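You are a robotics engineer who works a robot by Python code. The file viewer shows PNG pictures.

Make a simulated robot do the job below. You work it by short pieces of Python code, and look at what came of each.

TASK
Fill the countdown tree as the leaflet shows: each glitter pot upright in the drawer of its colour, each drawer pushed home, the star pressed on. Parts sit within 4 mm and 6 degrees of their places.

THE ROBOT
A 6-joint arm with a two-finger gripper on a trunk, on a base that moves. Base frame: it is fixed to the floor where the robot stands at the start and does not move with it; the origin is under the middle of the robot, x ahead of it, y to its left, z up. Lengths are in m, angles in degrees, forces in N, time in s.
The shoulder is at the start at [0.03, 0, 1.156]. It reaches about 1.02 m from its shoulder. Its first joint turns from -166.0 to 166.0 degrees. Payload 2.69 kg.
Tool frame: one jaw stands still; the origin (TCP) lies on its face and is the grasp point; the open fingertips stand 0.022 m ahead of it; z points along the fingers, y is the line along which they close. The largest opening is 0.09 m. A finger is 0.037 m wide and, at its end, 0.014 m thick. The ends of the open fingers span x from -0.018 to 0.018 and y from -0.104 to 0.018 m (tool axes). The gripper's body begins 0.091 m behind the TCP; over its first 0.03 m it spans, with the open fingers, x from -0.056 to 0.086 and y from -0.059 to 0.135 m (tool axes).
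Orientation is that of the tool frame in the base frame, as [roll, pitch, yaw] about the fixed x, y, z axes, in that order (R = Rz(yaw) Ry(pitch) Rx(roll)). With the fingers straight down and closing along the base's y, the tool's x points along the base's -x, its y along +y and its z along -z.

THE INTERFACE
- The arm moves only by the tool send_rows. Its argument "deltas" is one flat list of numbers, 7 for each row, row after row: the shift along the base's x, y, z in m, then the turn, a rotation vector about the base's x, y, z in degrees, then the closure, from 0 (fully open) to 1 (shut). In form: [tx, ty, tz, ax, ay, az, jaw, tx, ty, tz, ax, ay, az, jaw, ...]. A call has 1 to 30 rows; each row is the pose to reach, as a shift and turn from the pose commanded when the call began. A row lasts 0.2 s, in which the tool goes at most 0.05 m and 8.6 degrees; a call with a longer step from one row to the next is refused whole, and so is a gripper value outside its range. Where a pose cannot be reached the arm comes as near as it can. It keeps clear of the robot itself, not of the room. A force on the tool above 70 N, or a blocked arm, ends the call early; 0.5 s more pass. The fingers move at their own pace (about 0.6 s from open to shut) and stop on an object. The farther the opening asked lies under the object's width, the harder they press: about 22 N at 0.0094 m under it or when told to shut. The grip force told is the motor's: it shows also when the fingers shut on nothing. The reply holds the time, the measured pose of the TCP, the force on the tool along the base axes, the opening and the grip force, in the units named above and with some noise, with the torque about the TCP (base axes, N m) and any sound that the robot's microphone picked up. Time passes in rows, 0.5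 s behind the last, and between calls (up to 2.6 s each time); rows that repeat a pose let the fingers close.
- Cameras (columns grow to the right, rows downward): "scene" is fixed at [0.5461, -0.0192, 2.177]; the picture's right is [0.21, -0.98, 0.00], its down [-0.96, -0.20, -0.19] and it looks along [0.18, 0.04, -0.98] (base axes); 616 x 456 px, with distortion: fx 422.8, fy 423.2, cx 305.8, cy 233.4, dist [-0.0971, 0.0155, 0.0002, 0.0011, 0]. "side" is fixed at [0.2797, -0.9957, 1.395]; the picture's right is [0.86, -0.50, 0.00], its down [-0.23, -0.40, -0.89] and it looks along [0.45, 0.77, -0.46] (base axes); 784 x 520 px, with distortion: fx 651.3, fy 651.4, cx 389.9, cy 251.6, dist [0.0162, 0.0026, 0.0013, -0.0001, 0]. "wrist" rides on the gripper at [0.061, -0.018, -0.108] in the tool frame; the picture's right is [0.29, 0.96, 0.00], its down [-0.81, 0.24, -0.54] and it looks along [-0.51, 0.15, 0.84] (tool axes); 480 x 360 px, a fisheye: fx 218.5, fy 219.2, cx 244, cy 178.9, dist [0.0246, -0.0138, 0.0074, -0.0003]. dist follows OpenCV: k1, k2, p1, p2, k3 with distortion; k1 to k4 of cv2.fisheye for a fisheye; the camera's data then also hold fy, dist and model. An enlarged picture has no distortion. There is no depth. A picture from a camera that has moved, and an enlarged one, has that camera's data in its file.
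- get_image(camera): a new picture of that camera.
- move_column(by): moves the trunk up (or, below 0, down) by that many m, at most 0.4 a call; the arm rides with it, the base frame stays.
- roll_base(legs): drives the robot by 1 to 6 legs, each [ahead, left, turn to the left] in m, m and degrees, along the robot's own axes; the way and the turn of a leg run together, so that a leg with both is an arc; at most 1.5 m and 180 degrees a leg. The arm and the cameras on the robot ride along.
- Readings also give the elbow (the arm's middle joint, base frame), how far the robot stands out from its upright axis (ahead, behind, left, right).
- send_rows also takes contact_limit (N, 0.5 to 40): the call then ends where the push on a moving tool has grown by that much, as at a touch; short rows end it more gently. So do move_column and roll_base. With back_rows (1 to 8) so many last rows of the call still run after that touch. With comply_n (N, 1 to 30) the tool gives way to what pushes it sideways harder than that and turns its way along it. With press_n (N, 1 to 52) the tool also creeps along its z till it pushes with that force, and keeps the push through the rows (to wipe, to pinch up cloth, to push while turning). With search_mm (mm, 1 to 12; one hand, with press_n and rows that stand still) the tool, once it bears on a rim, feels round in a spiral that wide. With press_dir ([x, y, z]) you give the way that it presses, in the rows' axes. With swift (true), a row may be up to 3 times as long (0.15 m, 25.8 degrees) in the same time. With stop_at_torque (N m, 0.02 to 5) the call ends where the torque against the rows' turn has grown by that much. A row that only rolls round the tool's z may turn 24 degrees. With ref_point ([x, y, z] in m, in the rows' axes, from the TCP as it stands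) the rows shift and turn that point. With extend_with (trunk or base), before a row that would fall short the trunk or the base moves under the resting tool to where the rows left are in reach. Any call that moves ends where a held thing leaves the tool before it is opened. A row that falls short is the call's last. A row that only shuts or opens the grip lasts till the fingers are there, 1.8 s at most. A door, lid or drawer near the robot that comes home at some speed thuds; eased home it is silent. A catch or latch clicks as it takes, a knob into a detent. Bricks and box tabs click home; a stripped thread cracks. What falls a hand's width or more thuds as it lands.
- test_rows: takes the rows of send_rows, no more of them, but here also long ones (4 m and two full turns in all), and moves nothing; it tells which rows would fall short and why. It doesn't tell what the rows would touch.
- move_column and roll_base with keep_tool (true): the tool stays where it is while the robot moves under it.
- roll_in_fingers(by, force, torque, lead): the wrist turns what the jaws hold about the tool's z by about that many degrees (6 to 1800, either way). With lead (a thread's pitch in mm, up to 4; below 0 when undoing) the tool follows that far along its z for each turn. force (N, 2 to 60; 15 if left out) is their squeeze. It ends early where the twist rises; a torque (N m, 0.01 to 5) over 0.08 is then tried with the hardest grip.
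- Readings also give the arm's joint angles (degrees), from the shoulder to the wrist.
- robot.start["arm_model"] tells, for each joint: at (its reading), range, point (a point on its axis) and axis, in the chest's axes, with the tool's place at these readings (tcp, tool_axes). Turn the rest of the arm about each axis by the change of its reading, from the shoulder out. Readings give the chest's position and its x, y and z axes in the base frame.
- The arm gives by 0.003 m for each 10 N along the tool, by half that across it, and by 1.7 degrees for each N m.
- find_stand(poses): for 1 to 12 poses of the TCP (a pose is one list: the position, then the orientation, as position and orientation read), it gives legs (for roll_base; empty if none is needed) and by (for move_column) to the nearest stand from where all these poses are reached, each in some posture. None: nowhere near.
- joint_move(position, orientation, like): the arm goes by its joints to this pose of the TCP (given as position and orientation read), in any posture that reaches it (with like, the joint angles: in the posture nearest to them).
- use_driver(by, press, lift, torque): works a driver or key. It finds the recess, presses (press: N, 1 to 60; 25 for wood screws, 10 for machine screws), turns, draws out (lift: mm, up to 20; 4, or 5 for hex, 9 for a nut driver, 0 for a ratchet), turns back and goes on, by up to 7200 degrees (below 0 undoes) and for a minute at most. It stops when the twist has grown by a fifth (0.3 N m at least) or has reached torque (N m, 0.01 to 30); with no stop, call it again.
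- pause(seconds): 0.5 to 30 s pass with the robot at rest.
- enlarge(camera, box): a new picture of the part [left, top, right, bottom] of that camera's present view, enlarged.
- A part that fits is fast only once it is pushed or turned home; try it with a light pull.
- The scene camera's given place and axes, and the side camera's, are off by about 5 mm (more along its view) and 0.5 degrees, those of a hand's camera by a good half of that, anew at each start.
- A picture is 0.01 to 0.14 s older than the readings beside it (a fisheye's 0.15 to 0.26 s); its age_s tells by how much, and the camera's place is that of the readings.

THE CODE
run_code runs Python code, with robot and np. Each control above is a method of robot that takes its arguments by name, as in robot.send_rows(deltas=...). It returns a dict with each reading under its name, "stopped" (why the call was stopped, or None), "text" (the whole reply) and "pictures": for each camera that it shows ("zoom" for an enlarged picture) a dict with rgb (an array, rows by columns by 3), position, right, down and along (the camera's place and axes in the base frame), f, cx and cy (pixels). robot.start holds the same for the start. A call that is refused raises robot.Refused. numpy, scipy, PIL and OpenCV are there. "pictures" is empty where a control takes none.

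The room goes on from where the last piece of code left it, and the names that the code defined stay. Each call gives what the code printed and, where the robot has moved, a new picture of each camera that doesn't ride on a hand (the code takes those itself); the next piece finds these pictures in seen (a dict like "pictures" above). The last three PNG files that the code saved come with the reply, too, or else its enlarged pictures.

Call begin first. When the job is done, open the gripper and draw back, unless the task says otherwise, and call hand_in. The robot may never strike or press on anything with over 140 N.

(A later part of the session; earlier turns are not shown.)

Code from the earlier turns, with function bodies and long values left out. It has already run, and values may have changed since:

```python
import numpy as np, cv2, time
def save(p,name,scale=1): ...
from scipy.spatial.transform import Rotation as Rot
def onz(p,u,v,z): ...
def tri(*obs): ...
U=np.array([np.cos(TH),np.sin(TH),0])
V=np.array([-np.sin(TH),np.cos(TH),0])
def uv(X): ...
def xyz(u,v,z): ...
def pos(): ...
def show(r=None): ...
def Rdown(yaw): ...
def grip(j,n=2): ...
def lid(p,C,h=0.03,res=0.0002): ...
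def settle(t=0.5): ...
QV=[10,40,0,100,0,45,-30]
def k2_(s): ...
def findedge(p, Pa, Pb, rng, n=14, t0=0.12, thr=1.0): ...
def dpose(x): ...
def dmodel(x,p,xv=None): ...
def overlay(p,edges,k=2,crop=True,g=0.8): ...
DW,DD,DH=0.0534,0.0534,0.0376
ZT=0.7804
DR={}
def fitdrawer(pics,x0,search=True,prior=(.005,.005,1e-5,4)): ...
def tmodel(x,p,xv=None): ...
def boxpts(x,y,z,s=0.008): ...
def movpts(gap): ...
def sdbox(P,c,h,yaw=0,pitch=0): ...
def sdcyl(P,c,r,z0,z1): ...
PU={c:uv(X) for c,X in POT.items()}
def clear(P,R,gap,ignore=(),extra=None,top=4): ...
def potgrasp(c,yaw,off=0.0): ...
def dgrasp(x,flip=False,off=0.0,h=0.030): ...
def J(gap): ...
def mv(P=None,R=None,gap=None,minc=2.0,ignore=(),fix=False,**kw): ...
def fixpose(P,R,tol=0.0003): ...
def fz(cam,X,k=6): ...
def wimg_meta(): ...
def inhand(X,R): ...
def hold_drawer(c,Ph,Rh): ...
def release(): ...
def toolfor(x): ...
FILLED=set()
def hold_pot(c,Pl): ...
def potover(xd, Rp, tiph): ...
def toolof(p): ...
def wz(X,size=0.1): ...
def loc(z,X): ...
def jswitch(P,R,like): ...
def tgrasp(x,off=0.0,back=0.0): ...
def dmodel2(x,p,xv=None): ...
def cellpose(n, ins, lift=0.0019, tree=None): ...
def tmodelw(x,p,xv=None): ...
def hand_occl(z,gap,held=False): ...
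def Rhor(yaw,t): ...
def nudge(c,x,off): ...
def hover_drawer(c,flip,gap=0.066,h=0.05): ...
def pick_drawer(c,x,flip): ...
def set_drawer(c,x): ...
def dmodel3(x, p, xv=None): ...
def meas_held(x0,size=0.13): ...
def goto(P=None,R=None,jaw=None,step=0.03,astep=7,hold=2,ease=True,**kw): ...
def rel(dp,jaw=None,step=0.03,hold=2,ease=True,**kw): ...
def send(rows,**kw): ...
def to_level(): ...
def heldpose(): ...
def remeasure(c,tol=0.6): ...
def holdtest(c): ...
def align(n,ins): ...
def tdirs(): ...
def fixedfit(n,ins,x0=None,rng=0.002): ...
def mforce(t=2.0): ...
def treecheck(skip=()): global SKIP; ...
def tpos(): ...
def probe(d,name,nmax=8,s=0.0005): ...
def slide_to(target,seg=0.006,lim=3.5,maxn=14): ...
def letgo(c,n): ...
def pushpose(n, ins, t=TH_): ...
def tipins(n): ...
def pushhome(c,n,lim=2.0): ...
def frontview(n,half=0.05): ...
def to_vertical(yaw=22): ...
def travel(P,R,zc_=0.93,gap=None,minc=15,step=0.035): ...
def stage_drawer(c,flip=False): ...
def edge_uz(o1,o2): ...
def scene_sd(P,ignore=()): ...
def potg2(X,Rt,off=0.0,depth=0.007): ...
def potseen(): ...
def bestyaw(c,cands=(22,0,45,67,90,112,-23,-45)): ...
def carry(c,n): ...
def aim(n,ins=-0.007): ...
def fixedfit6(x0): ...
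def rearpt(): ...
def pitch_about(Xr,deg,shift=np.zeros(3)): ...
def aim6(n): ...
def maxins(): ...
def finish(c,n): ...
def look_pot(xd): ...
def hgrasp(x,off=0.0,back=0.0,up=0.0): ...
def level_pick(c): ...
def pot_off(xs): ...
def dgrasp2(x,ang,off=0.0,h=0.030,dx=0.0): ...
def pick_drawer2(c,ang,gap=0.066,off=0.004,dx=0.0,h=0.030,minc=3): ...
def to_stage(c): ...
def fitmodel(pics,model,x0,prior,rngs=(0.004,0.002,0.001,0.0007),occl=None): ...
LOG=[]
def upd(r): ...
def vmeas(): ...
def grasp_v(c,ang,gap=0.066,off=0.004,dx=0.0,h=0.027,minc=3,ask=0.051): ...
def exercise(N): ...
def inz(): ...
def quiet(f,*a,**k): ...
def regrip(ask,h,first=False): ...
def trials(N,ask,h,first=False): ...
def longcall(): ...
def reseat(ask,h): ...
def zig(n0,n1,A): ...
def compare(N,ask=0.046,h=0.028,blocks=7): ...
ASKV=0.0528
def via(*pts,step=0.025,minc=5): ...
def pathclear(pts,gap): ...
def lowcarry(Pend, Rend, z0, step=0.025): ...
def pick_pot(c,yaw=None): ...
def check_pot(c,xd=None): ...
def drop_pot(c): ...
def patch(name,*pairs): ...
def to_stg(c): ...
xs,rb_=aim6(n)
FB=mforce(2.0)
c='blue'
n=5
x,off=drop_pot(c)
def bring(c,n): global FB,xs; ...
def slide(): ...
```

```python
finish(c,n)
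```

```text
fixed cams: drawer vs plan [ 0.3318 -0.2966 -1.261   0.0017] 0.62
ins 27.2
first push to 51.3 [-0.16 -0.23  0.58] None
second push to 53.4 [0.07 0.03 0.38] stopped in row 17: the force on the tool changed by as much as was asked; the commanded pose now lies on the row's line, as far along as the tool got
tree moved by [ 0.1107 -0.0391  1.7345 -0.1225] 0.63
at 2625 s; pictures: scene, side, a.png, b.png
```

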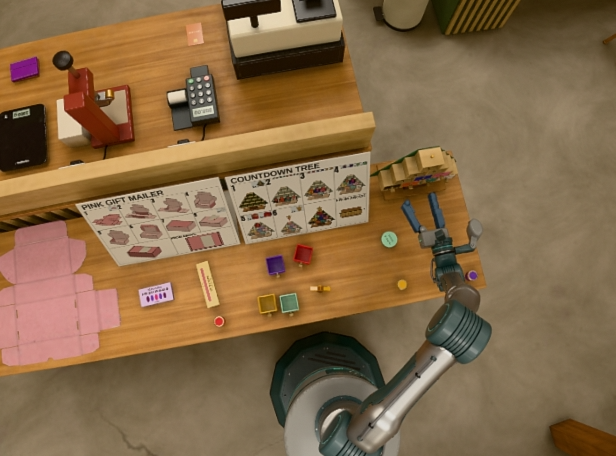

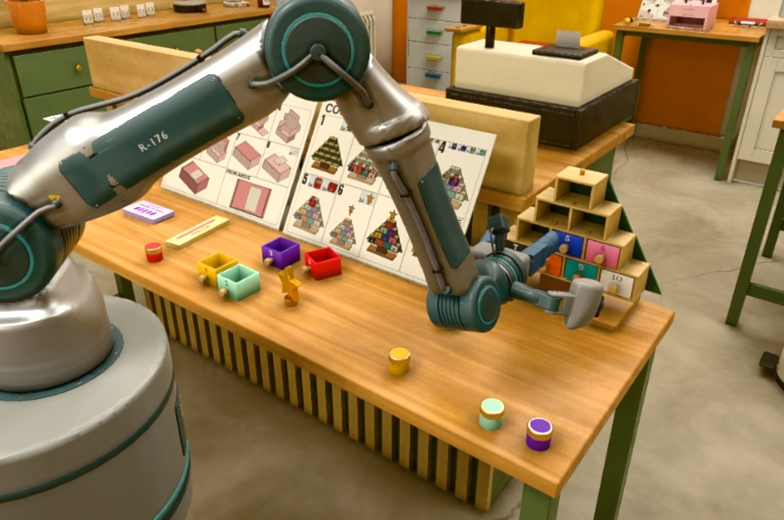

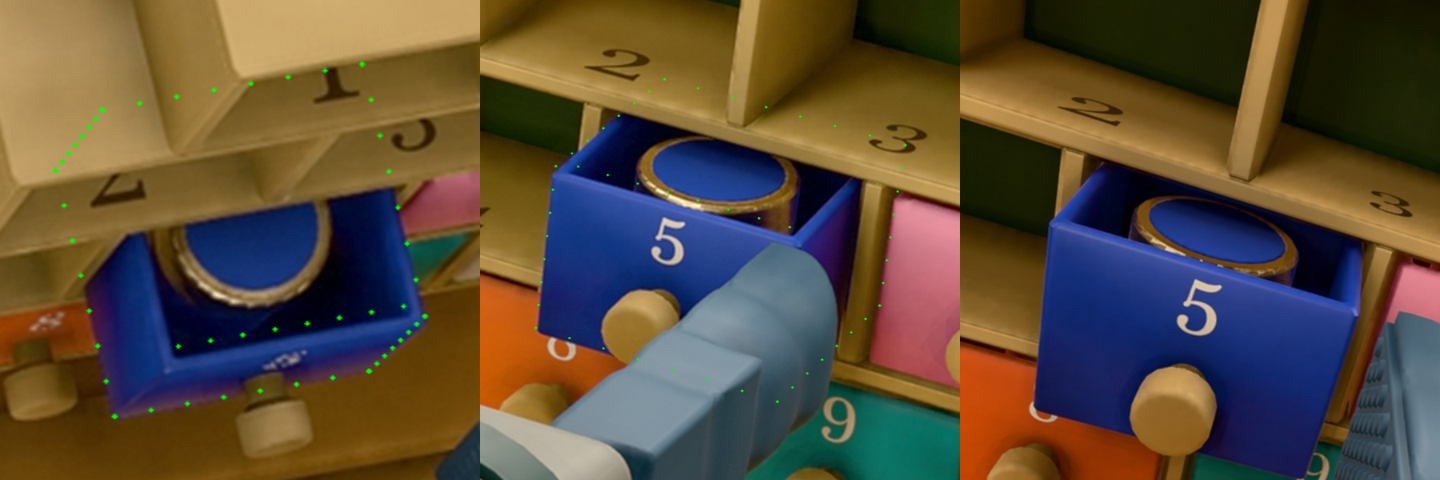

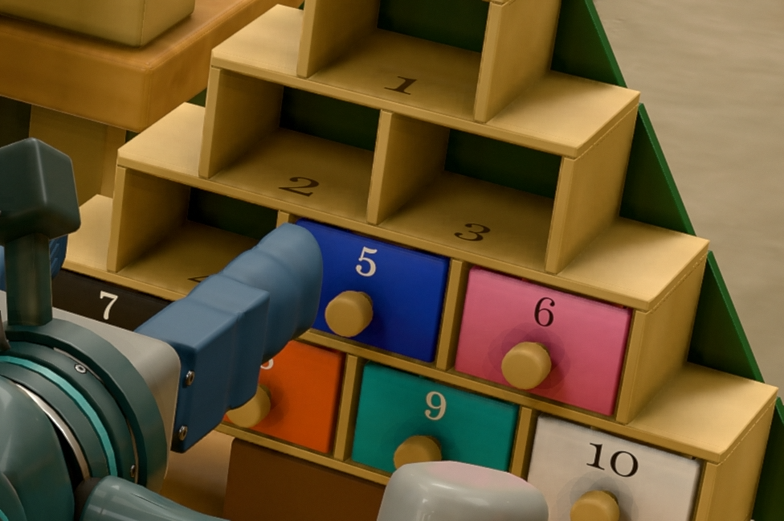

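```python
c='yellow'; n=4
to_vertical(); _=treecheck()
x,q,info=fitdrawer([fz('side',xyz(*DR[c][:3])+[0,0,.02]),fz('scene',xyz(*DR[c][:3])+[0,0,.02])],DR[c]); print(x,q,DR[c])
def wallpose(x,off,h):
    X,R=dpose(x[:4]); return X+R.apply([0,DW/2+off,h]),Rdown(22+x[3])
Pg,Rg=wallpose(DR[c],0.004,0.032)
print(clear(Pg,Rg,0.013,ignore=('d_'+c,'k_'+c)))
print(travel(Pg,Rg,0.91,gap=0.013)); mv(np.r_[Pg[:2],ZT+DH+0.022+0.010],Rg,gap=0.013,minc=5,step=0.02)
z=wz(xyz(*DR[c][:3])+[0,0,0.02],0.13)
x,q,info=fitmodel([z],dmodel,DR[c],[.003,.003,.0005,1.5],occl=hand_occl(z,0.013)); print('seen',x-DR[c],round(q,2),sum(i[2] for i in info))
save(overlay(z,dmodel(x,z),crop=False),'a.png',0.7); save(fz('side',xyz(*DR[c][:3])+[0,0,.03],5),'b.png'); show()
mp=movpts(0.013) if True else None
print(type(mp),np.shape(mp))
for z0_ in (0.02,0.015,0.01,0.0,-0.005,-0.01):
    s=mp[np.abs(mp[:,2]-z0_)<0.003]
    if len(s): print(z0_,np.round(s.min(0)*1000,1),np.round(s.max(0)*1000,1))
```

```text
(60.9, 'k_blue', 'fixed')
(105.0, 'tree3', 'fixed')
(116.7, 'p_yellow', 'moving')
tree moved by [ 0.097   0.01    1.7077 -0.2376] 0.67
[ 0.545  -0.1083  0.7801  0.5528] 0.6307692307692307 [ 0.545  -0.1083  0.7801  0.5371]
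[(9.7, 'table', 'fixed'), (28.0, 'd_mint', 'moving'), (55.9, 'k_mint', 'moving'), (67.3, 'k_purple', 'moving')]
(37.5, 'star', 'fixed')
seen [0.0009 0.0001 0.0006 0.5975] 0.9 62
uvz [ 0.5456 -0.0775  0.8487] ori [180.0, -0.3, -157.4] F [-0.2, 0.0, 0.2] gap 0.013 grip 0.0 q [-48.6, 30.1, 0.0, 123.6, 0.5, 26.4, 26.0] stop None []
<class 'numpy.ndarray'> (1164, 3)
0.015 [-22.  -25.2  12.2] [ 22.  -14.4  15.1]
0.01 [-22.  -37.5   7.4] [ 22.  -10.7  12.2]
0.0 [-22.  -40.7  -2.8] [ 22.  -11.2   3. ]
-0.005 [-22.  -44.   -7.8] [ 22.  -12.9  -2.2]
-0.01 [-17.  -45.7 -12.2] [ 17.  -14.5  -7.4]
at 2641 s; pictures: scene, side, a.png, b.png
```

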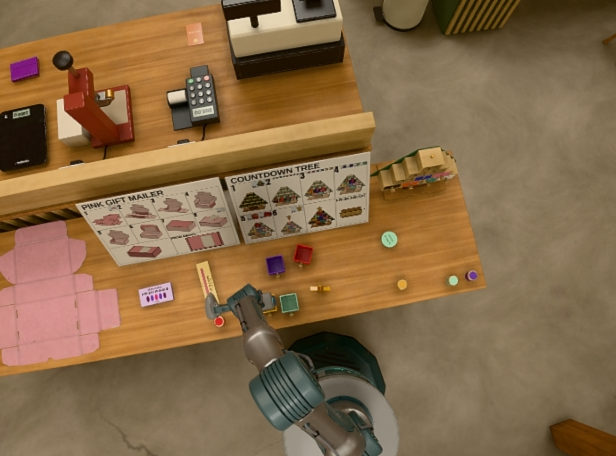

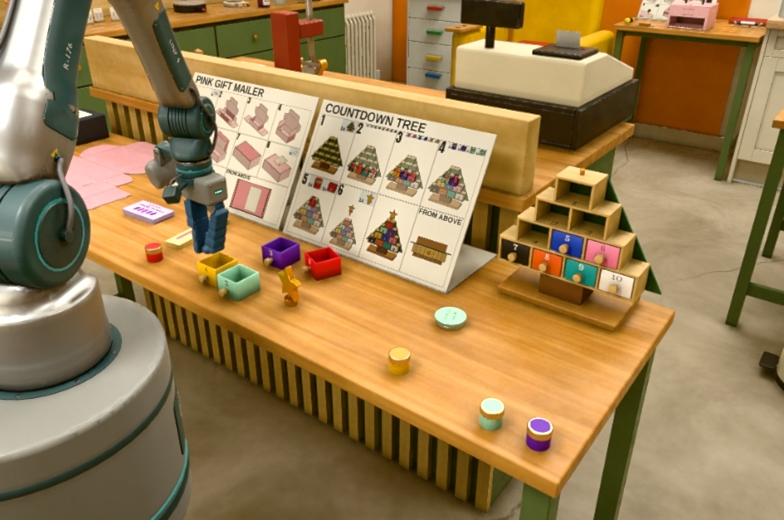

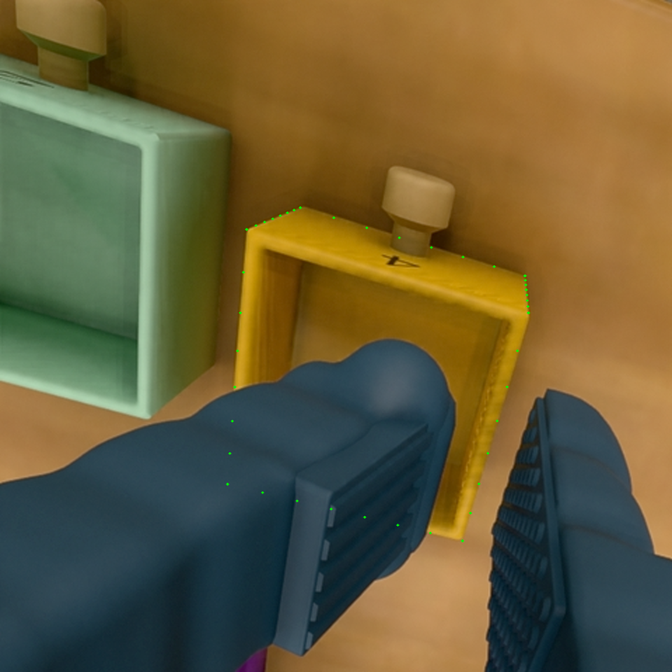

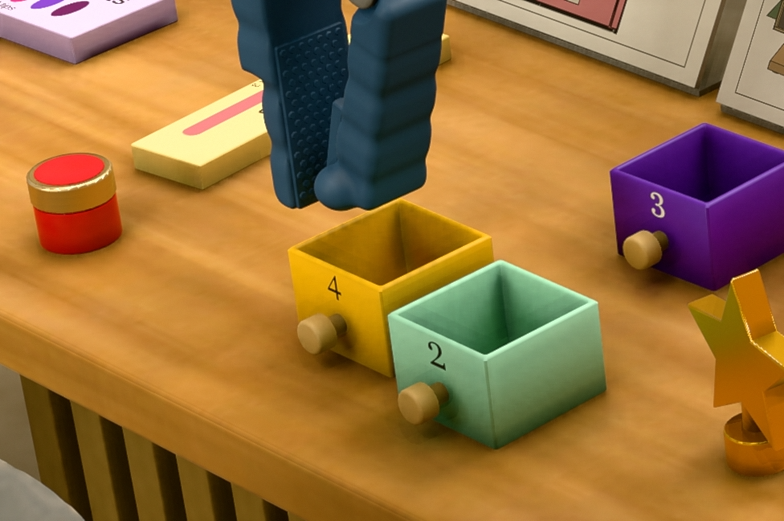

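```python
ig=('d_'+c,'k_'+c); xm=(x+DR[c])/2; xm[2]=ZT
Pg,Rg=wallpose(xm,0.004,0.034)
mv(np.r_[Pg[:2],pos()[2]],Rg,ignore=ig)
print(mv(Pg,Rg,ignore=ig,step=0.004,contact_limit=2.5)); show()
rel(Rg.apply([0,-0.003,0]),step=0.002); grip(J(0.0062),3); show()
z=wz(xyz(*DR[c][:3])+[0,0,0.02],0.13); im0=z['rgb']
r=rel(0.032*V,step=0.004,contact_limit=3); show()
z=wz(xyz(*DR[c][:3])+0.03*V+[0,0,0.02],0.13); save(np.hstack([cv2.resize(im0,(600,600)),cv2.resize(z['rgb'],(600,600))]),'a.png')
p=robot.get_image(camera='side')['pictures']['side']['rgb']; p0=robot.start['pictures']['side']['rgb']
g=lambda im: cv2.cvtColor(im[160:205,540:630],cv2.COLOR_RGB2GRAY).astype(np.float32)
print('tree top shift px',cv2.findTransformECC(g(p0),g(p),np.eye(2,3,dtype=np.float32),cv2.MOTION_TRANSLATION)[1][:,2])
```

```text
(12.0, 'table', 'fixed')
uvz [ 0.5459 -0.0779  0.8155] ori [179.9, -0.1, -157.1] F [0.2, 0.0, -0.2] gap 0.013 grip 0.1 q [-48.7, 34.6, 0.0, 123.7, 0.3, 21.5, 25.9] stop None []
uvz [ 0.5445 -0.0819  0.8153] ori [179.9, -0.1, -157.2] F [-0.1, -0.2, 0.7] gap 0.0058 grip 0.0 q [-48.3, 34.5, 0.0, 124.0, 0.3, 21.4, 25.5] stop None []
uvz [ 0.5452 -0.0496  0.8149] ori [179.9, -0.1, -157.2] F [0.9, 0.6, -1.0] gap 0.0059 grip 0.3 q [-51.9, 35.6, 0.0, 121.2, 0.3, 23.1, 29.1] stop None []
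tree top shift px [ 0.0195 -0.0305]
at 2650 s; pictures: scene, side, a.png
```

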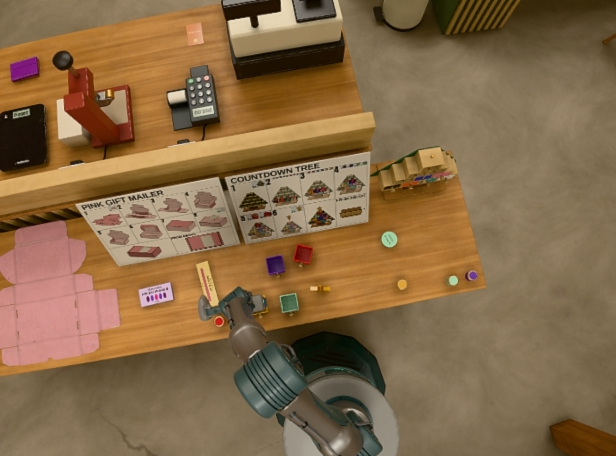

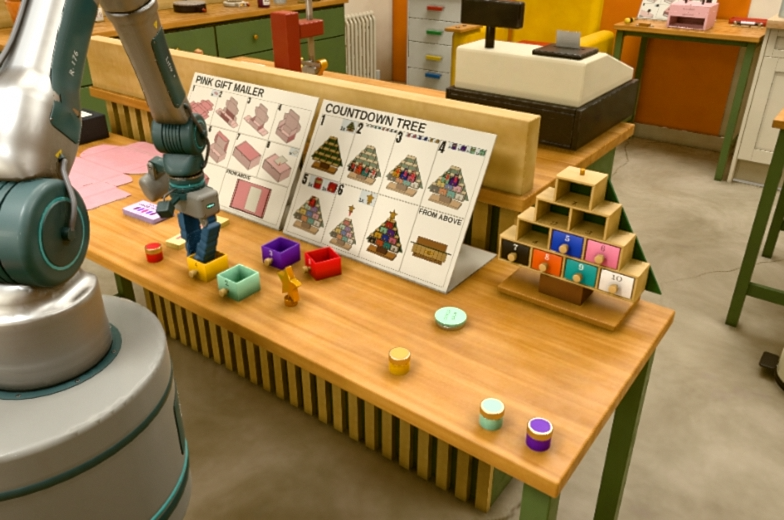

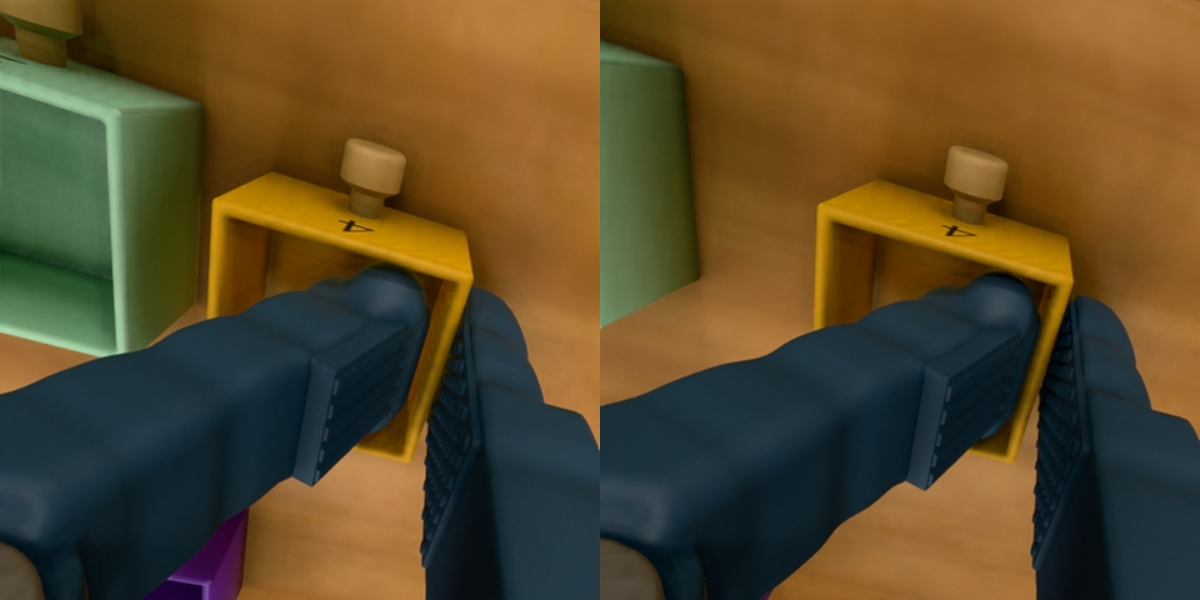

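```python
grip(J(0.012)); rel(0.002*V,step=0.002); rel([0,0,0.045],step=0.01)
x0=xm+[0,0.0305,0,0]
x,q,info=fitdrawer([fz('side',xyz(*x0[:3])+[0,0,.02])],x0); print(x,q); DR[c]=x
Pg,Rg=dgrasp2(DR[c],0,0.004,0.028,0); cl=clear(Pg,Rg,0.066,ignore=ig); print(cl)
assert cl[1][0]>7 and q>0.7
grasp_v(c,0,ask=ASKV,h=0.028)
rel([0,0,0.005],step=0.003); show(); z=wz(dpose(heldpose())[0]+[0,0,0.02],0.13); save(overlay(z,dmodel(heldpose()[:4],z),crop=False),'a.png',0.6)
```

```text
[ 0.5452 -0.0782  0.7804  0.4845] 0.8860759493670886
[(6.0, 'table', 'fixed'), (15.1, 'd_mint', 'moving'), (40.2, 'k_mint', 'moving'), (57.0, 'k_purple', 'moving')]
(69.0, 'd_yellow', 'fixed')
seen [ 0.0005 -0.0003 -0.0005  0.5871] 0.96 84
(6.0, 'table', 'fixed')
grip 0.055 5.2 in hand [  0.7582 -25.9014  28.5906] [-179.4833   -0.2056  179.837 ] 0.98
uvz [ 0.5446 -0.0506  0.8145] ori [-179.8, 0.3, -156.7] F [0.1, 0.1, 0.1] gap 0.055 grip 5.5 q [-52.0, 35.5, 0.0, 121.6, -1.0, 22.7, 30.0] stop None []
at 2666 s; pictures: scene, side, a.png
```

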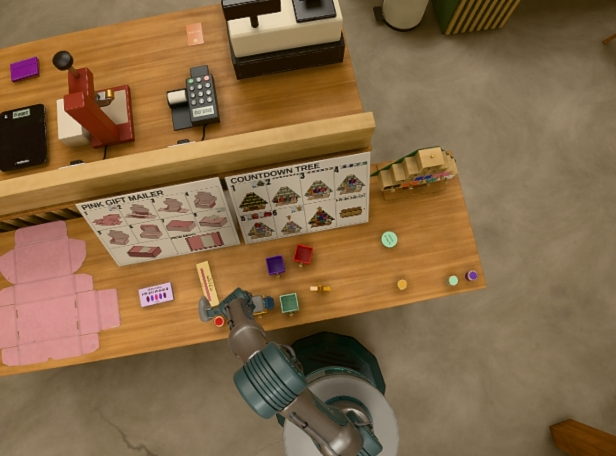

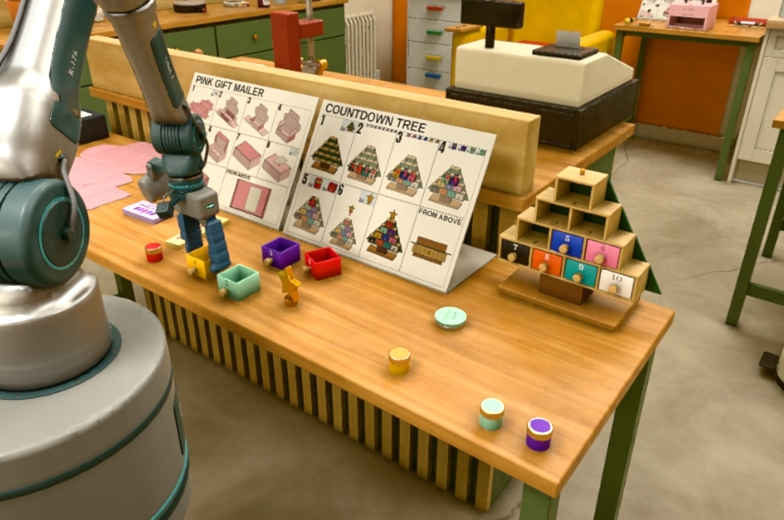

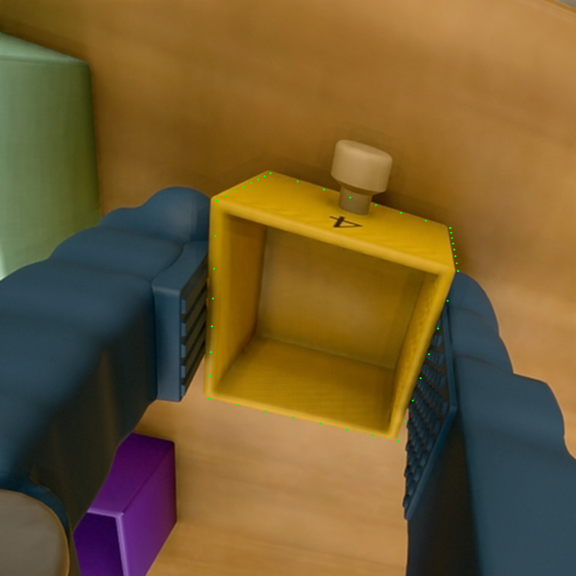

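```python
to_stg(c); pick_pot(c); x,off=drop_pot(c); print(x,off)
```

```text
route 0.046 0.635 (8.1, 'd_purple', 'held')
(7.0, 'table', 'held')
set down at [-0.6646  0.6681 -0.8587]
staged [ 0.5155 -0.6335  0.7804  0.4159] 0.95
yaw -45 [(20.1, 'd_yellow', 'moving'), (41.7, 'k_yellow', 'moving')]
seen [-1.2959 -0.8704  0.    ] 0.013394154078483487 6.742596285548927e-06
gripped [  1.03 -15.36   6.94] 13.54 0.0311 5.6
pot in hand [  1.01 -15.61   6.93] 13.5 1.76 0.0311
route 0.01 None (7.9, 'd_yellow', 'held')
drawer [ 0.5165 -0.6326  0.7804  0.3998] 0.75 59 pot [ 0.0011 -0.0152  0.0069] off [0.0003 0.0007]
tip above rim -0.6 True
drawer [ 0.5159 -0.6339  0.7804  0.3657] 0.8 66 pot [ 0.0011 -0.0152  0.0069] off [-0.0006  0.0004]
drawer [ 0.5154 -0.6329  0.7803  0.292 ] 1.0 POT OFF (depth,left) [-0.6947  1.5164] r 13.4 0.09
drawer [ 0.5151 -0.6335  0.7804  0.3649] 0.95
[ 0.5154 -0.6329  0.7803  0.292 ] [-0.0007  0.0015  0.034 ]
at 2714 s; pictures: scene, side, a.png
```

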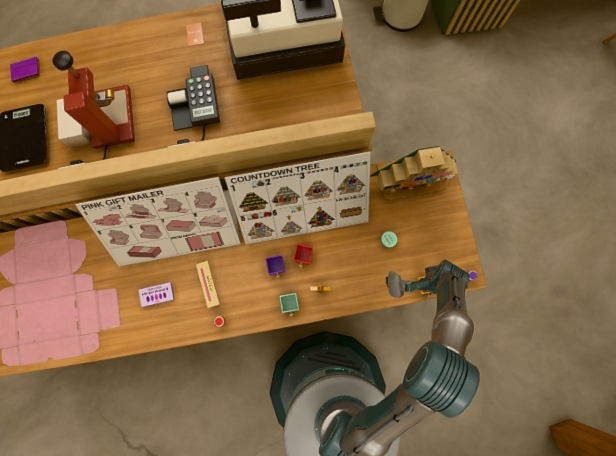

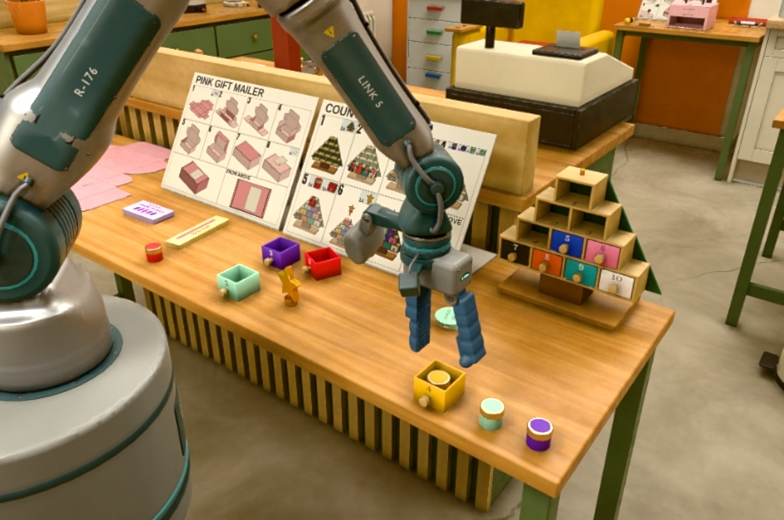

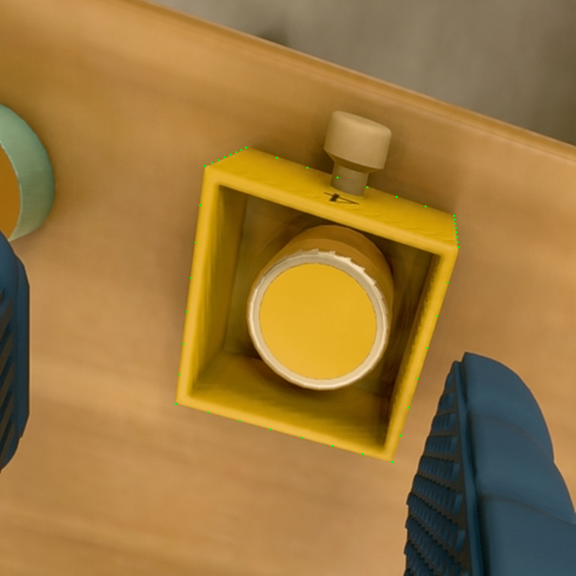

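```python
bring(c,n)
```

```text
(47.8, 'd_yellow', 'fixed')
(102.1, 'd_yellow', 'fixed')
(104.5, 'd_yellow', 'moving')
seen [-0.0005 -0.0001 -0.0008 -0.207 ] 0.89 97
 before grip [ 0.5 -3.2 -2.6] 0.85
 before grip [-0.1 -0.  -0.1] 0.93
held [ 0.5154 -0.6348  0.7829  0.2703 -0.243   0.0122] 0.93 61 gap 0.0535 in hand [-26.72 -26.17  29.33] [-0.17 -0.33  0.25]
held [ 0.5163 -0.6345  0.7825  0.2432 -0.3257 -0.0702] 0.93 61 gap 0.0535 in hand [-26.7  -26.16  29.28] [-0.19 -0.32  0.23]
held [ 0.5152 -0.6344  0.8581  0.154  -0.1775 -0.0947] 1.0 60 gap 0.0535 in hand [-26.67 -26.15  29.09] [-0.21 -0.31  0.14]
STOPPED stopped in row 9: the held thing left the tool; the commanded pose is now the measured one
uvz [ 0.57   -0.6516  0.8955] ori [-175.5, -88.0, 17.2] F [-0.4, -0.9, -0.1] gap 0.0506 grip 0.0 q [42.7, 54.9, 0.0, 122.5, 115.6, 87.0, 2.3] stop stopped in row 9: the held thing left the tool; the commanded pose is now the measured one []
Traceback (most recent call last):
  File "code107", line 1, in <module>
    bring(c,n)
    ~~~~~^^^^^
  File "code100", line 4, in bring
    to_level(); z1,x1=level_pick(c); z2=holdtest(c); z3=carry(c,n); xs,rb_=aim6(n); z1=remeasure(c); FB=mforce(2.0); pot_off(xs); print(xs,rb_,maxins(),tpos(),FB)
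                                                        ~~~~~^^^^^
  File "code58", line 8, in carry
    print(mv(np.r_[Pp[:2],zc_],Rp,step=0.018,minc=8))
          ~~^^^^^^^^^^^^^^^^^^^^^^^^^^^^^^^^^^^^^^^^
  File "code24", line 13, in mv
    if r['stopped']: show(); raise Exception('stopped: '+str(r['stopped']))
                             ^^^^^^^^^^^^^^^^^^^^^^^^^^^^^^^^^^^^^^^^^^^^^^
Exception: stopped: stopped in row 9: the held thing left the tool; the commanded pose is now the measured one
at 2744 s; pictures: scene, side, 2239_zoom.png, 2242_zoom.png, 2244_zoom.png
```

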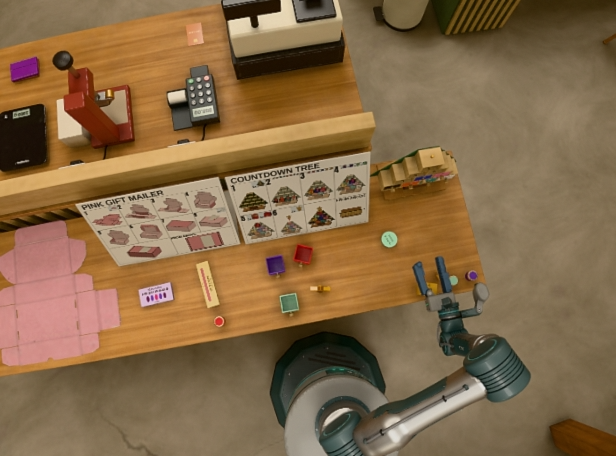

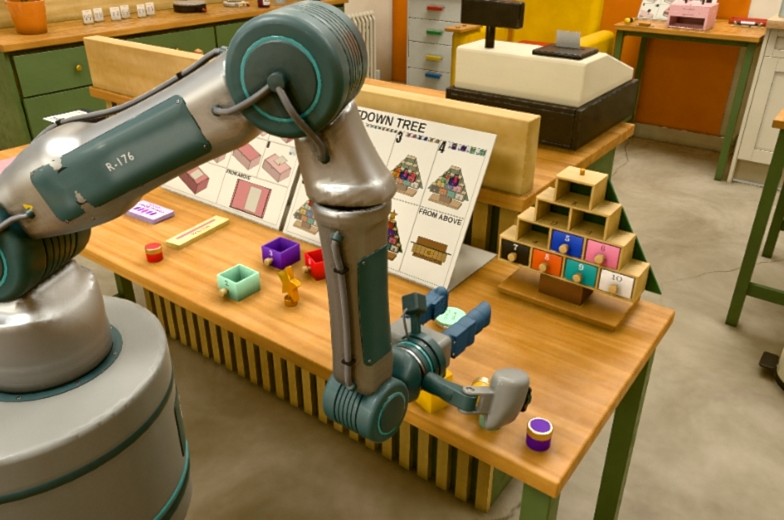

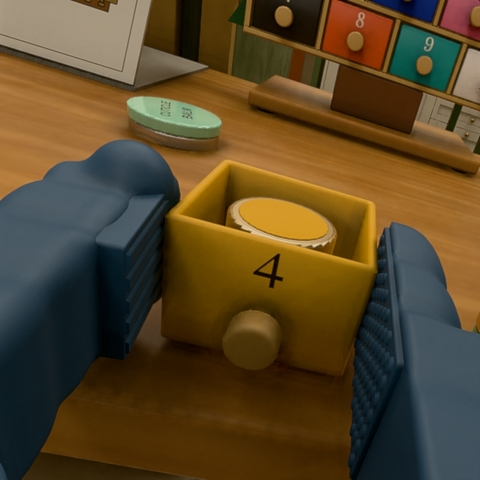

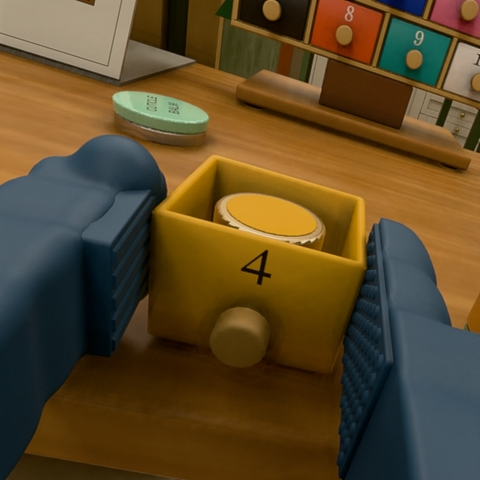

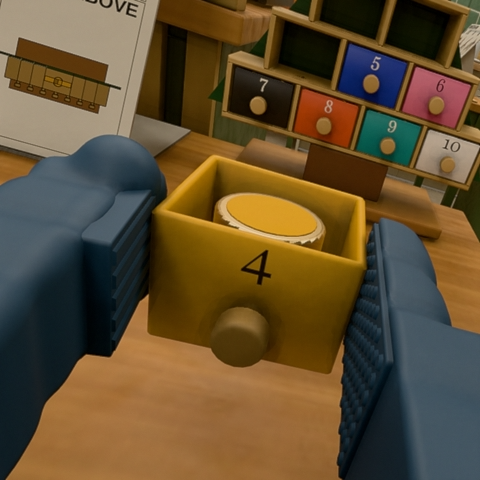

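```python
for l in LOG[-6:]: print(str(l)[:700]); 
release()
rel([0,0,0.10],step=0.02); show()
X=xyz(0.53,-0.67,0.80)
save(fz('side',X,4),'a.png'); save(fz('scene',X,6),'b.png')
```

```text
(2731.5, 0.0535, 6.4, (np.float64(0.4866), np.float64(-0.6627), np.float64(0.8119)), None)
(2733.0, 0.0535, 5.2, (np.float64(0.4866), np.float64(-0.6627), np.float64(0.812)), None)
(2737.4, 0.0535, 6.0, (np.float64(0.4885), np.float64(-0.662), np.float64(0.8112)), None)
(2738.9, 0.0535, 5.6, (np.float64(0.4886), np.float64(-0.6619), np.float64(0.8112)), None)
(2741.6, 0.0535, 5.8, (np.float64(0.4894), np.float64(-0.6619), np.float64(0.8853)), None)
(2743.7, 0.0506, 0.0, (np.float64(0.57), np.float64(-0.6516), np.float64(0.8955)), 'stopped in row 9: the held thing left the tool; the commanded pose is now the measured one')
uvz [ 0.5702 -0.6522  0.9953] ori [-175.2, -88.0, 17.1] F [0.5, 0.5, 0.0] gap 0.0506 grip 0.1 q [42.7, 40.0, 0.0, 127.2, 114.8, 82.6, 11.6] stop None []
at 2746 s; pictures: scene, side, a.png, b.png
```

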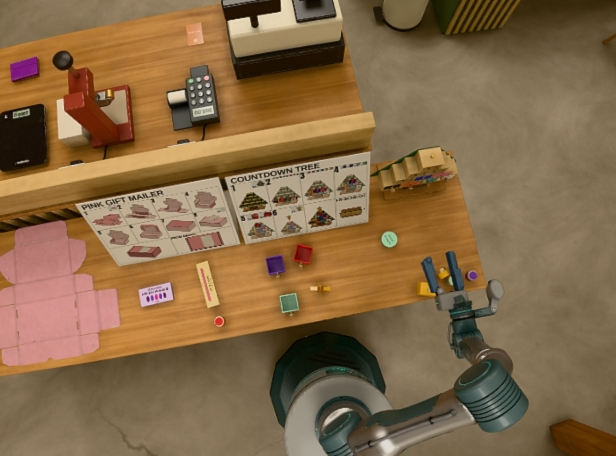

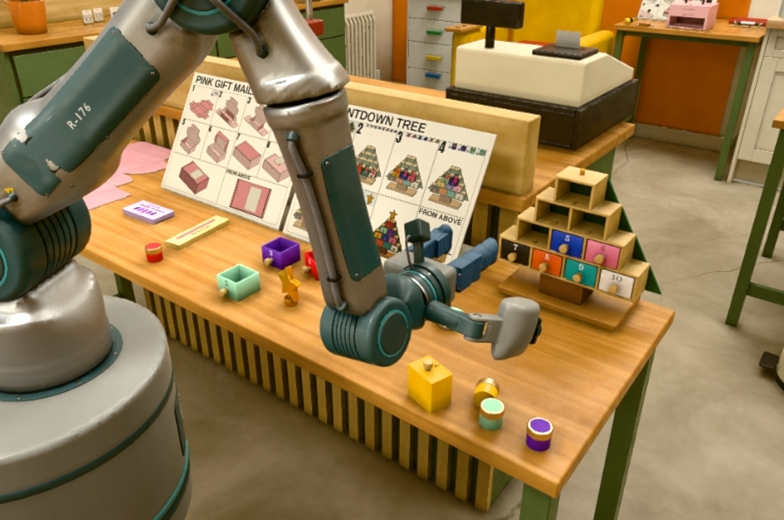

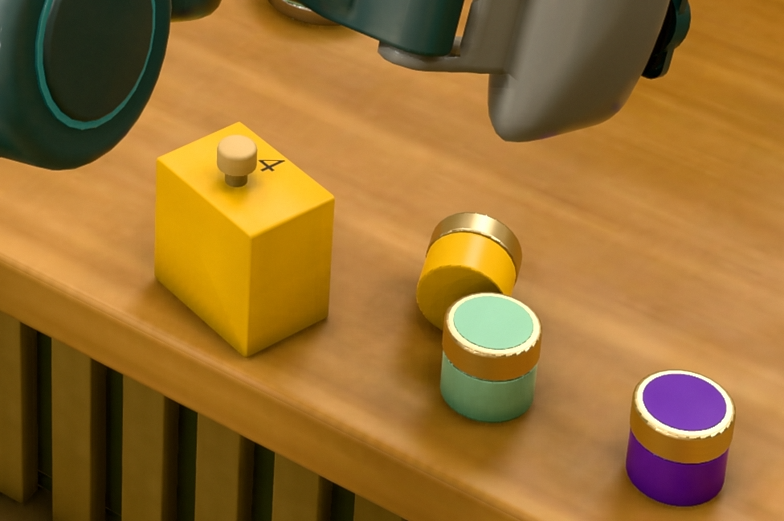

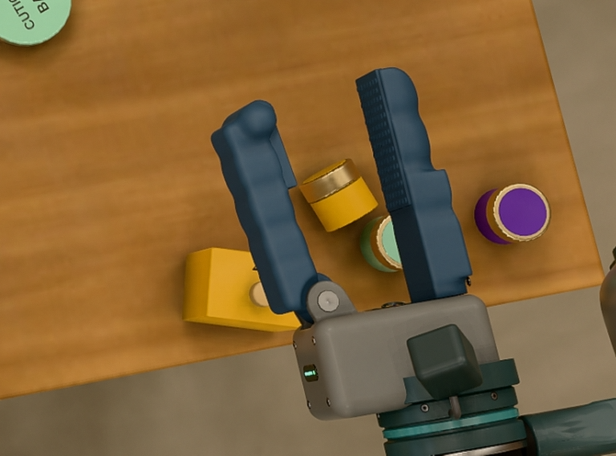

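```python
a=fz('side',X,5); settle(1.0); b=fz('side',X,5)
save(np.vstack([a['rgb'][130:430],b['rgb'][130:430]]),'a.png'); print(np.abs(a['rgb'][200:380,380:620].astype(float)-b['rgb'][200:380,380:620]).mean())
```

```text
0.958587962962963
at 2747 s; pictures: scene, side, a.png
```

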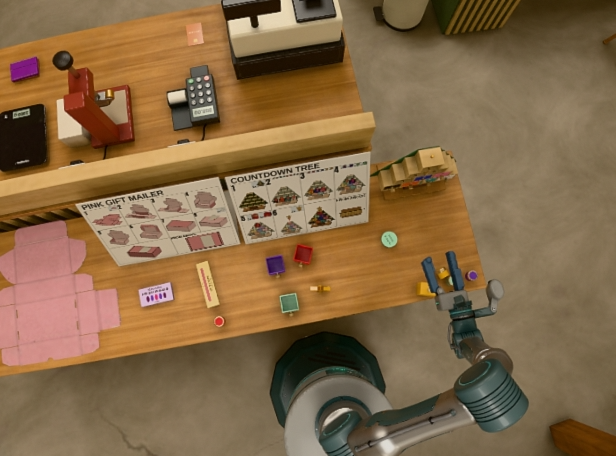

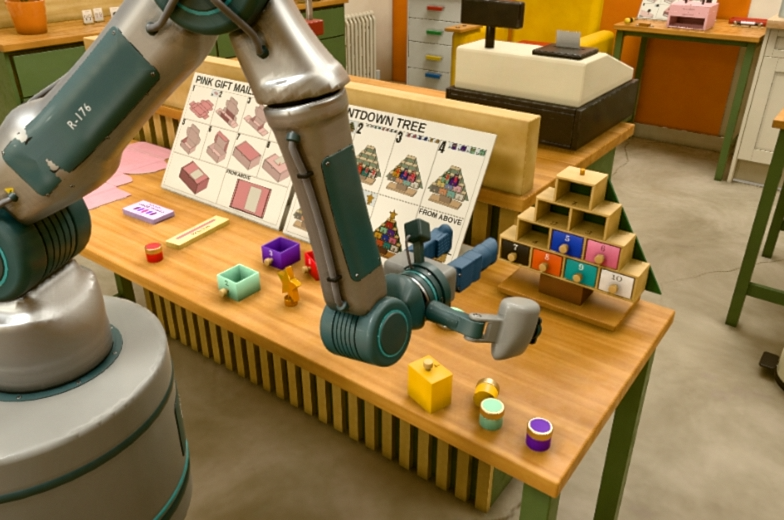

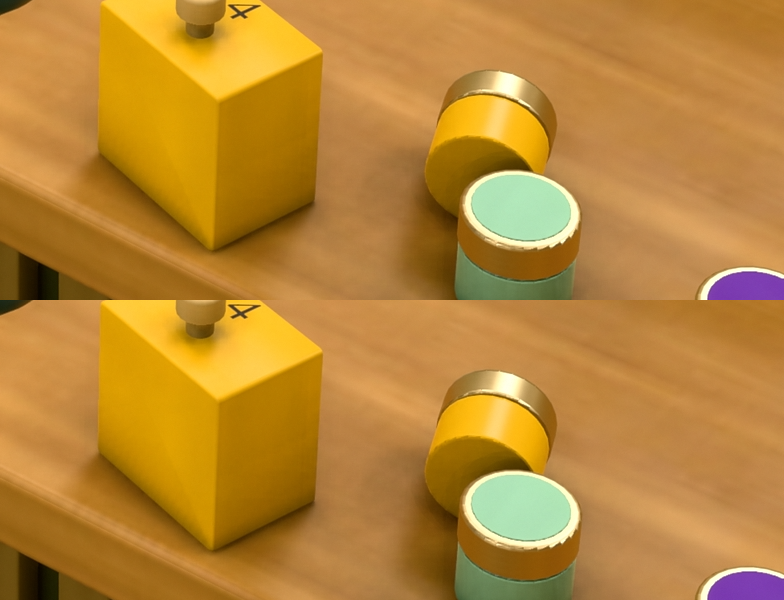

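```python
print(len(LOG),LOG[0][0])
for a,b in zip(LOG[:-1],LOG[1:]):
    if a[2]>2 and a[1]>0.05 and b[1]<0.0565 and (abs(a[1]-b[1])>0.00035 or (b[4] and 'left' in b[4])):
        print(a[0],b[0],a[1],b[1],a[2],b[2],np.round(a[3],3),np.round(b[3],3),(b[4] or '')[:50])
```

```text
1153 837.7
931.3 932.3 0.055 0.0543 7.7 20.2 [ 0.625 -0.013  0.815] [ 0.625 -0.014  0.814] 
1138.5 1142.9 0.0542 0.0533 17.0 15.6 [ 0.623 -0.014  0.819] [ 0.621 -0.013  0.818] 
1152.3 1153.3 0.0553 0.0547 8.8 21.3 [ 0.624 -0.014  0.805] [ 0.624 -0.014  0.805] 
1157.1 1158.1 0.0554 0.0543 9.7 20.7 [ 0.623 -0.012  0.805] [ 0.623 -0.012  0.805] 
1162.4 1163.4 0.0545 0.0541 8.9 21.2 [ 0.622 -0.013  0.809] [ 0.623 -0.012  0.809] 
1167.2 1168.2 0.0548 0.0538 7.9 21.1 [ 0.622 -0.012  0.809] [ 0.622 -0.012  0.81 ] 
1171.8 1172.8 0.0544 0.0538 6.8 16.7 [ 0.622 -0.012  0.81 ] [ 0.623 -0.011  0.812] 
1182.1 1183.1 0.0538 0.0532 6.5 16.3 [ 0.622 -0.011  0.814] [ 0.622 -0.01   0.813] 
1187.0 1188.0 0.0537 0.0529 5.5 17.0 [ 0.622 -0.01   0.815] [ 0.622 -0.01   0.816] 
1201.2 1202.2 0.0537 0.0532 4.8 13.2 [ 0.622 -0.008  0.82 ] [ 0.622 -0.008  0.82 ] 
1206.2 1207.2 0.0536 0.0532 5.5 13.2 [ 0.622 -0.008  0.821] [ 0.622 -0.007  0.821] 
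1211.1 1212.1 0.0535 0.0531 5.4 13.3 [ 0.622 -0.007  0.823] [ 0.623 -0.006  0.823] 
1216.7 1218.7 0.0533 0.0493 9.3 0.1 [ 0.625 -0.006  0.827] [0.628 0.004 0.835] stopped in row 8: the held thing left the tool; th
1641.3 1642.5 0.0542 0.0538 17.3 16.7 [ 0.616 -0.025  0.816] [ 0.616 -0.002  0.815] 
1662.6 1666.9 0.0544 0.0531 19.9 17.5 [ 0.623 -0.014  0.817] [ 0.624 -0.013  0.816] 
1692.3 1696.8 0.0545 0.0537 19.3 18.2 [ 0.623 -0.016  0.814] [ 0.622 -0.014  0.814] 
1881.8 1883.5 0.0552 0.0556 2.5 3.1 [ 0.625 -0.015  0.816] [ 0.625 -0.016  0.809] stopped in row 6: the force on the tool changed by
2741.6 2743.7 0.0535 0.0506 5.8 0.0 [ 0.489 -0.662  0.885] [ 0.57  -0.652  0.896] stopped in row 9: the held thing left the tool; th
at 2747 s; pictures: none, as the robot has not moved
```

```python
import time
EXTRA={}
_sd2=scene_sd
def scene_sd(P,ignore=()):
    D=_sd2(P,ignore); Q=np.c_[P@U,P@V,P[:,2]]
    for k,f in EXTRA.items():
        if k not in ignore: D[k]=f(Q)
    return D
FILLED.discard('yellow'); DR.pop('yellow',None)
EXTRA['d_yellow']=lambda Q: sdbox(Q,[.505,-.632,ZT+.035],[.03,.035,.035]); EXTRA['p_yellow']=lambda Q: sdbox(Q,[.555,-.69,ZT+.016],[.025,.025,.016])
print(mv(xyz(0.54,-0.66,1.03),gap=0.066,minc=10)); print(jswitch(xyz(0.54,-0.66,1.03),Rdown(22),QV))
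print(mv(xyz(0.58,-0.42,1.0)))
X=xyz(0.53,-0.68,0.80); ps=fz('scene',X,6); pd=fz('side',X,4.5); save(ps,'a.png',1.5); save(pd,'b.png')
print(robot.start['arm_model']['range'])
```

```text
(113.6, 'd_yellow', 'block')
(74.2, 'd_yellow', 'moving')
(146.9, 'd_yellow', 'moving')
[[-164.0, 164.0], [-84.0, 118.0], [0.0, 0.0], [2.0, 147.0], [-164.0, 164.0], [-115.0, 115.0], [-172.0, 172.0]]
at 2755 s; pictures: scene, side, a.png, b.png
```

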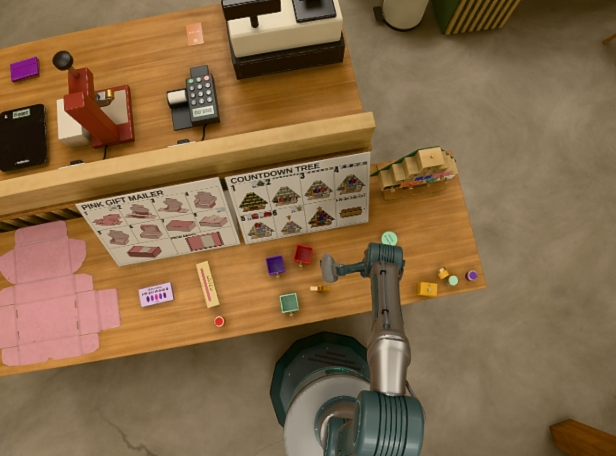

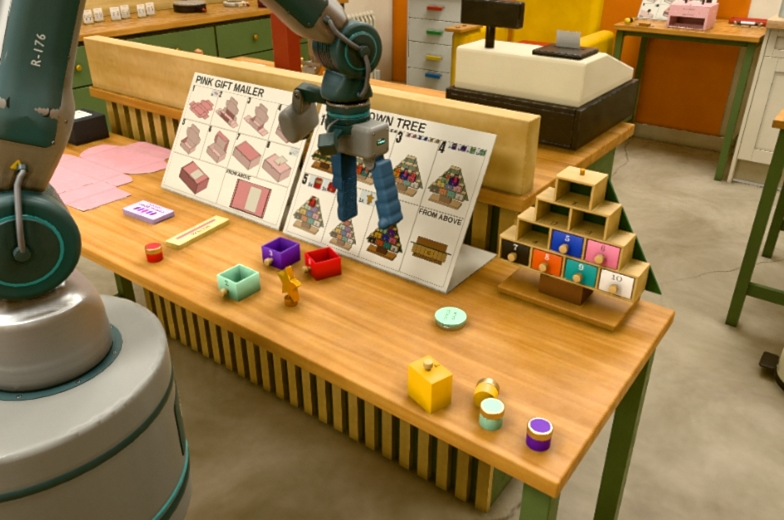

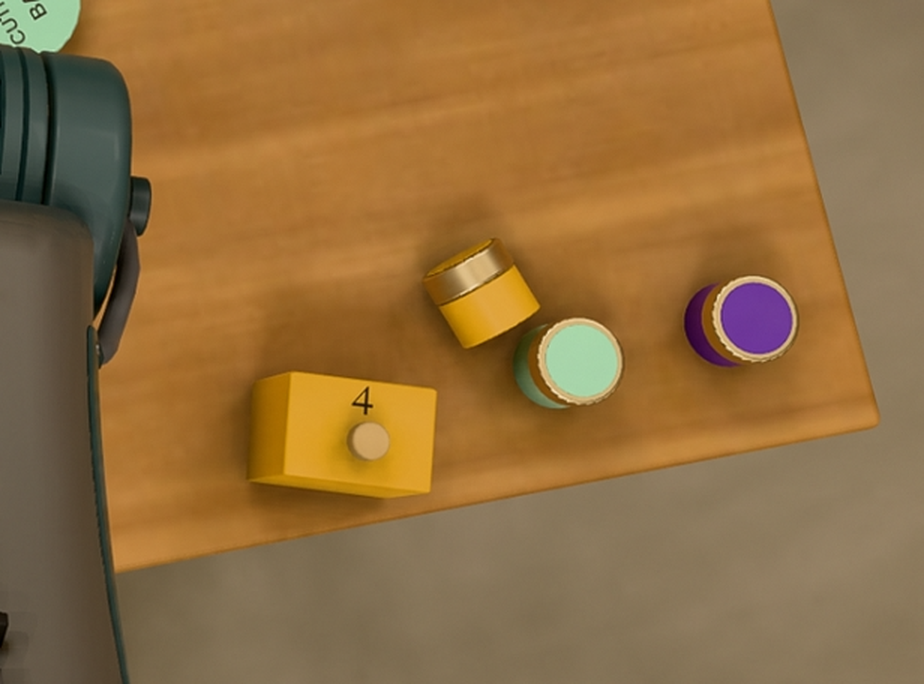

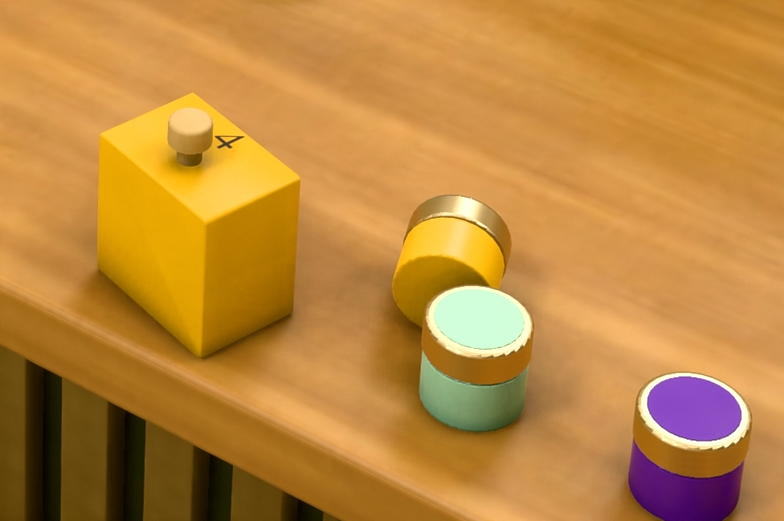

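```python
def smodel(x,p,xv=None):
    f=lambda y: np.r_[y[0],y[1],y[2]+DD/2,y[3],90,0]
    return dmodel(f(x),p,None if xv is None else f(xv))
top=[uv(onz(pd,px,ZT+DD)) if False else None for px in [(0,0)]]
```

```text
at 2755 s; pictures: none, as the robot has not moved
```

```python
cs=np.array([uv(onz(pd,a,b,ZT+DD)) for a,b in[(100,134),(193,93),(300,181),(205,221)]]); print(cs)
mid=(cs[0]+cs[3])/2; d=(cs[1]+cs[2])/2-mid; x0=np.r_[mid[:2],ZT,np.degrees(np.arctan2(d[1],d[0]))]; print(x0)
XS,q,info=fitmodel([ps,pd],smodel,x0,[.003,.003,1e-5,3]); print(XS,q,sum(i[2] for i in info))
# lying pot: x=(u,v of the middle of its axis, z, yaw of the axis towards the lid)
def lpose(x): return xyz(*x[:3]),Rot.from_euler('z',22+x[3],degrees=True)*Rot.from_euler('y',-x[4] if len(x)>4 else 0,degrees=True)
RB=0.0153
def lmodel(x,p,xv=None):
    X,R=lpose(x); Xv,Rv=lpose(x if xv is None else xv); c_=Rv.inv().apply(p['position']-Xv); E=[]
    ph=np.arctan2(c_[2],c_[1]); dd=np.hypot(c_[1],c_[2])
    def pt(a,r,t): return X+R.apply([a,r*np.cos(t),r*np.sin(t)])
    for s in(-1,1):
        t=ph+s*np.arccos(0.016/dd); E+=[(pt(-0.0135,RB,t),pt(0.003,RB,t),'b%d'%s),(pt(0.005,0.016,t),pt(0.0135,0.016,t),'l%d'%s)]
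    for nm,a,r,sg in(('B',-0.015,RB-0.0004,-1),('L',0.015,0.0154,1)):
        far=(c_[0]*sg>0.015)
        ts=ph+(np.pi if far else 0)+np.linspace(-1.3,1.3,8)
        for i in range(7): E.append((pt(a,r,ts[i]),pt(a,r,ts[i+1]),nm+str(i)))
    return E
Xp,e=tri((ps,482/1.5,293/1.5),(pd,452,260)); print(uv(Xp),e)
XL,q,info=fitmodel([ps,pd],lmodel,np.r_[uv(Xp)[:2],ZT+0.0157,20],[.003,.003,.0002,8],rngs=(0.002,0.0015,0.001)); print(XL,q,sum(i[2] for i in info))
save(np.vstack([np.hstack([overlay(p,smodel(XS,p),crop=500) for p in(ps,pd)]),np.hstack([overlay(p,lmodel(XL,p),crop=500) for p in(ps,pd)])]),'a.png')
for c_ in('mint','purple'):
    Xl=xyz(*PU[c_]); a,ra_,ea,ia=lid(ps,Xl); print(c_,(uv(a)-PU[c_])*1000)
```

```text
[[ 0.4902 -0.5957  0.8338]
 [ 0.5258 -0.6066  0.8338]
 [ 0.5088 -0.6581  0.8338]
 [ 0.4751 -0.6459  0.8338]]
[  0.4827  -0.6208   0.7804 -18.4172]
[  0.4825  -0.6207   0.7804 -17.2052] 0.7619047619047619 168
[ 0.5434 -0.6941  0.7987] [0.0001814803692364214, 0.0001814803692364373]
[ 0.5421 -0.6937  0.7982 17.5803] 0.576271186440678 236
mint [-0.0484  0.0485  0.    ]
purple [-0.0655  0.0529  0.    ]
at 2755 s; pictures: a.png
```

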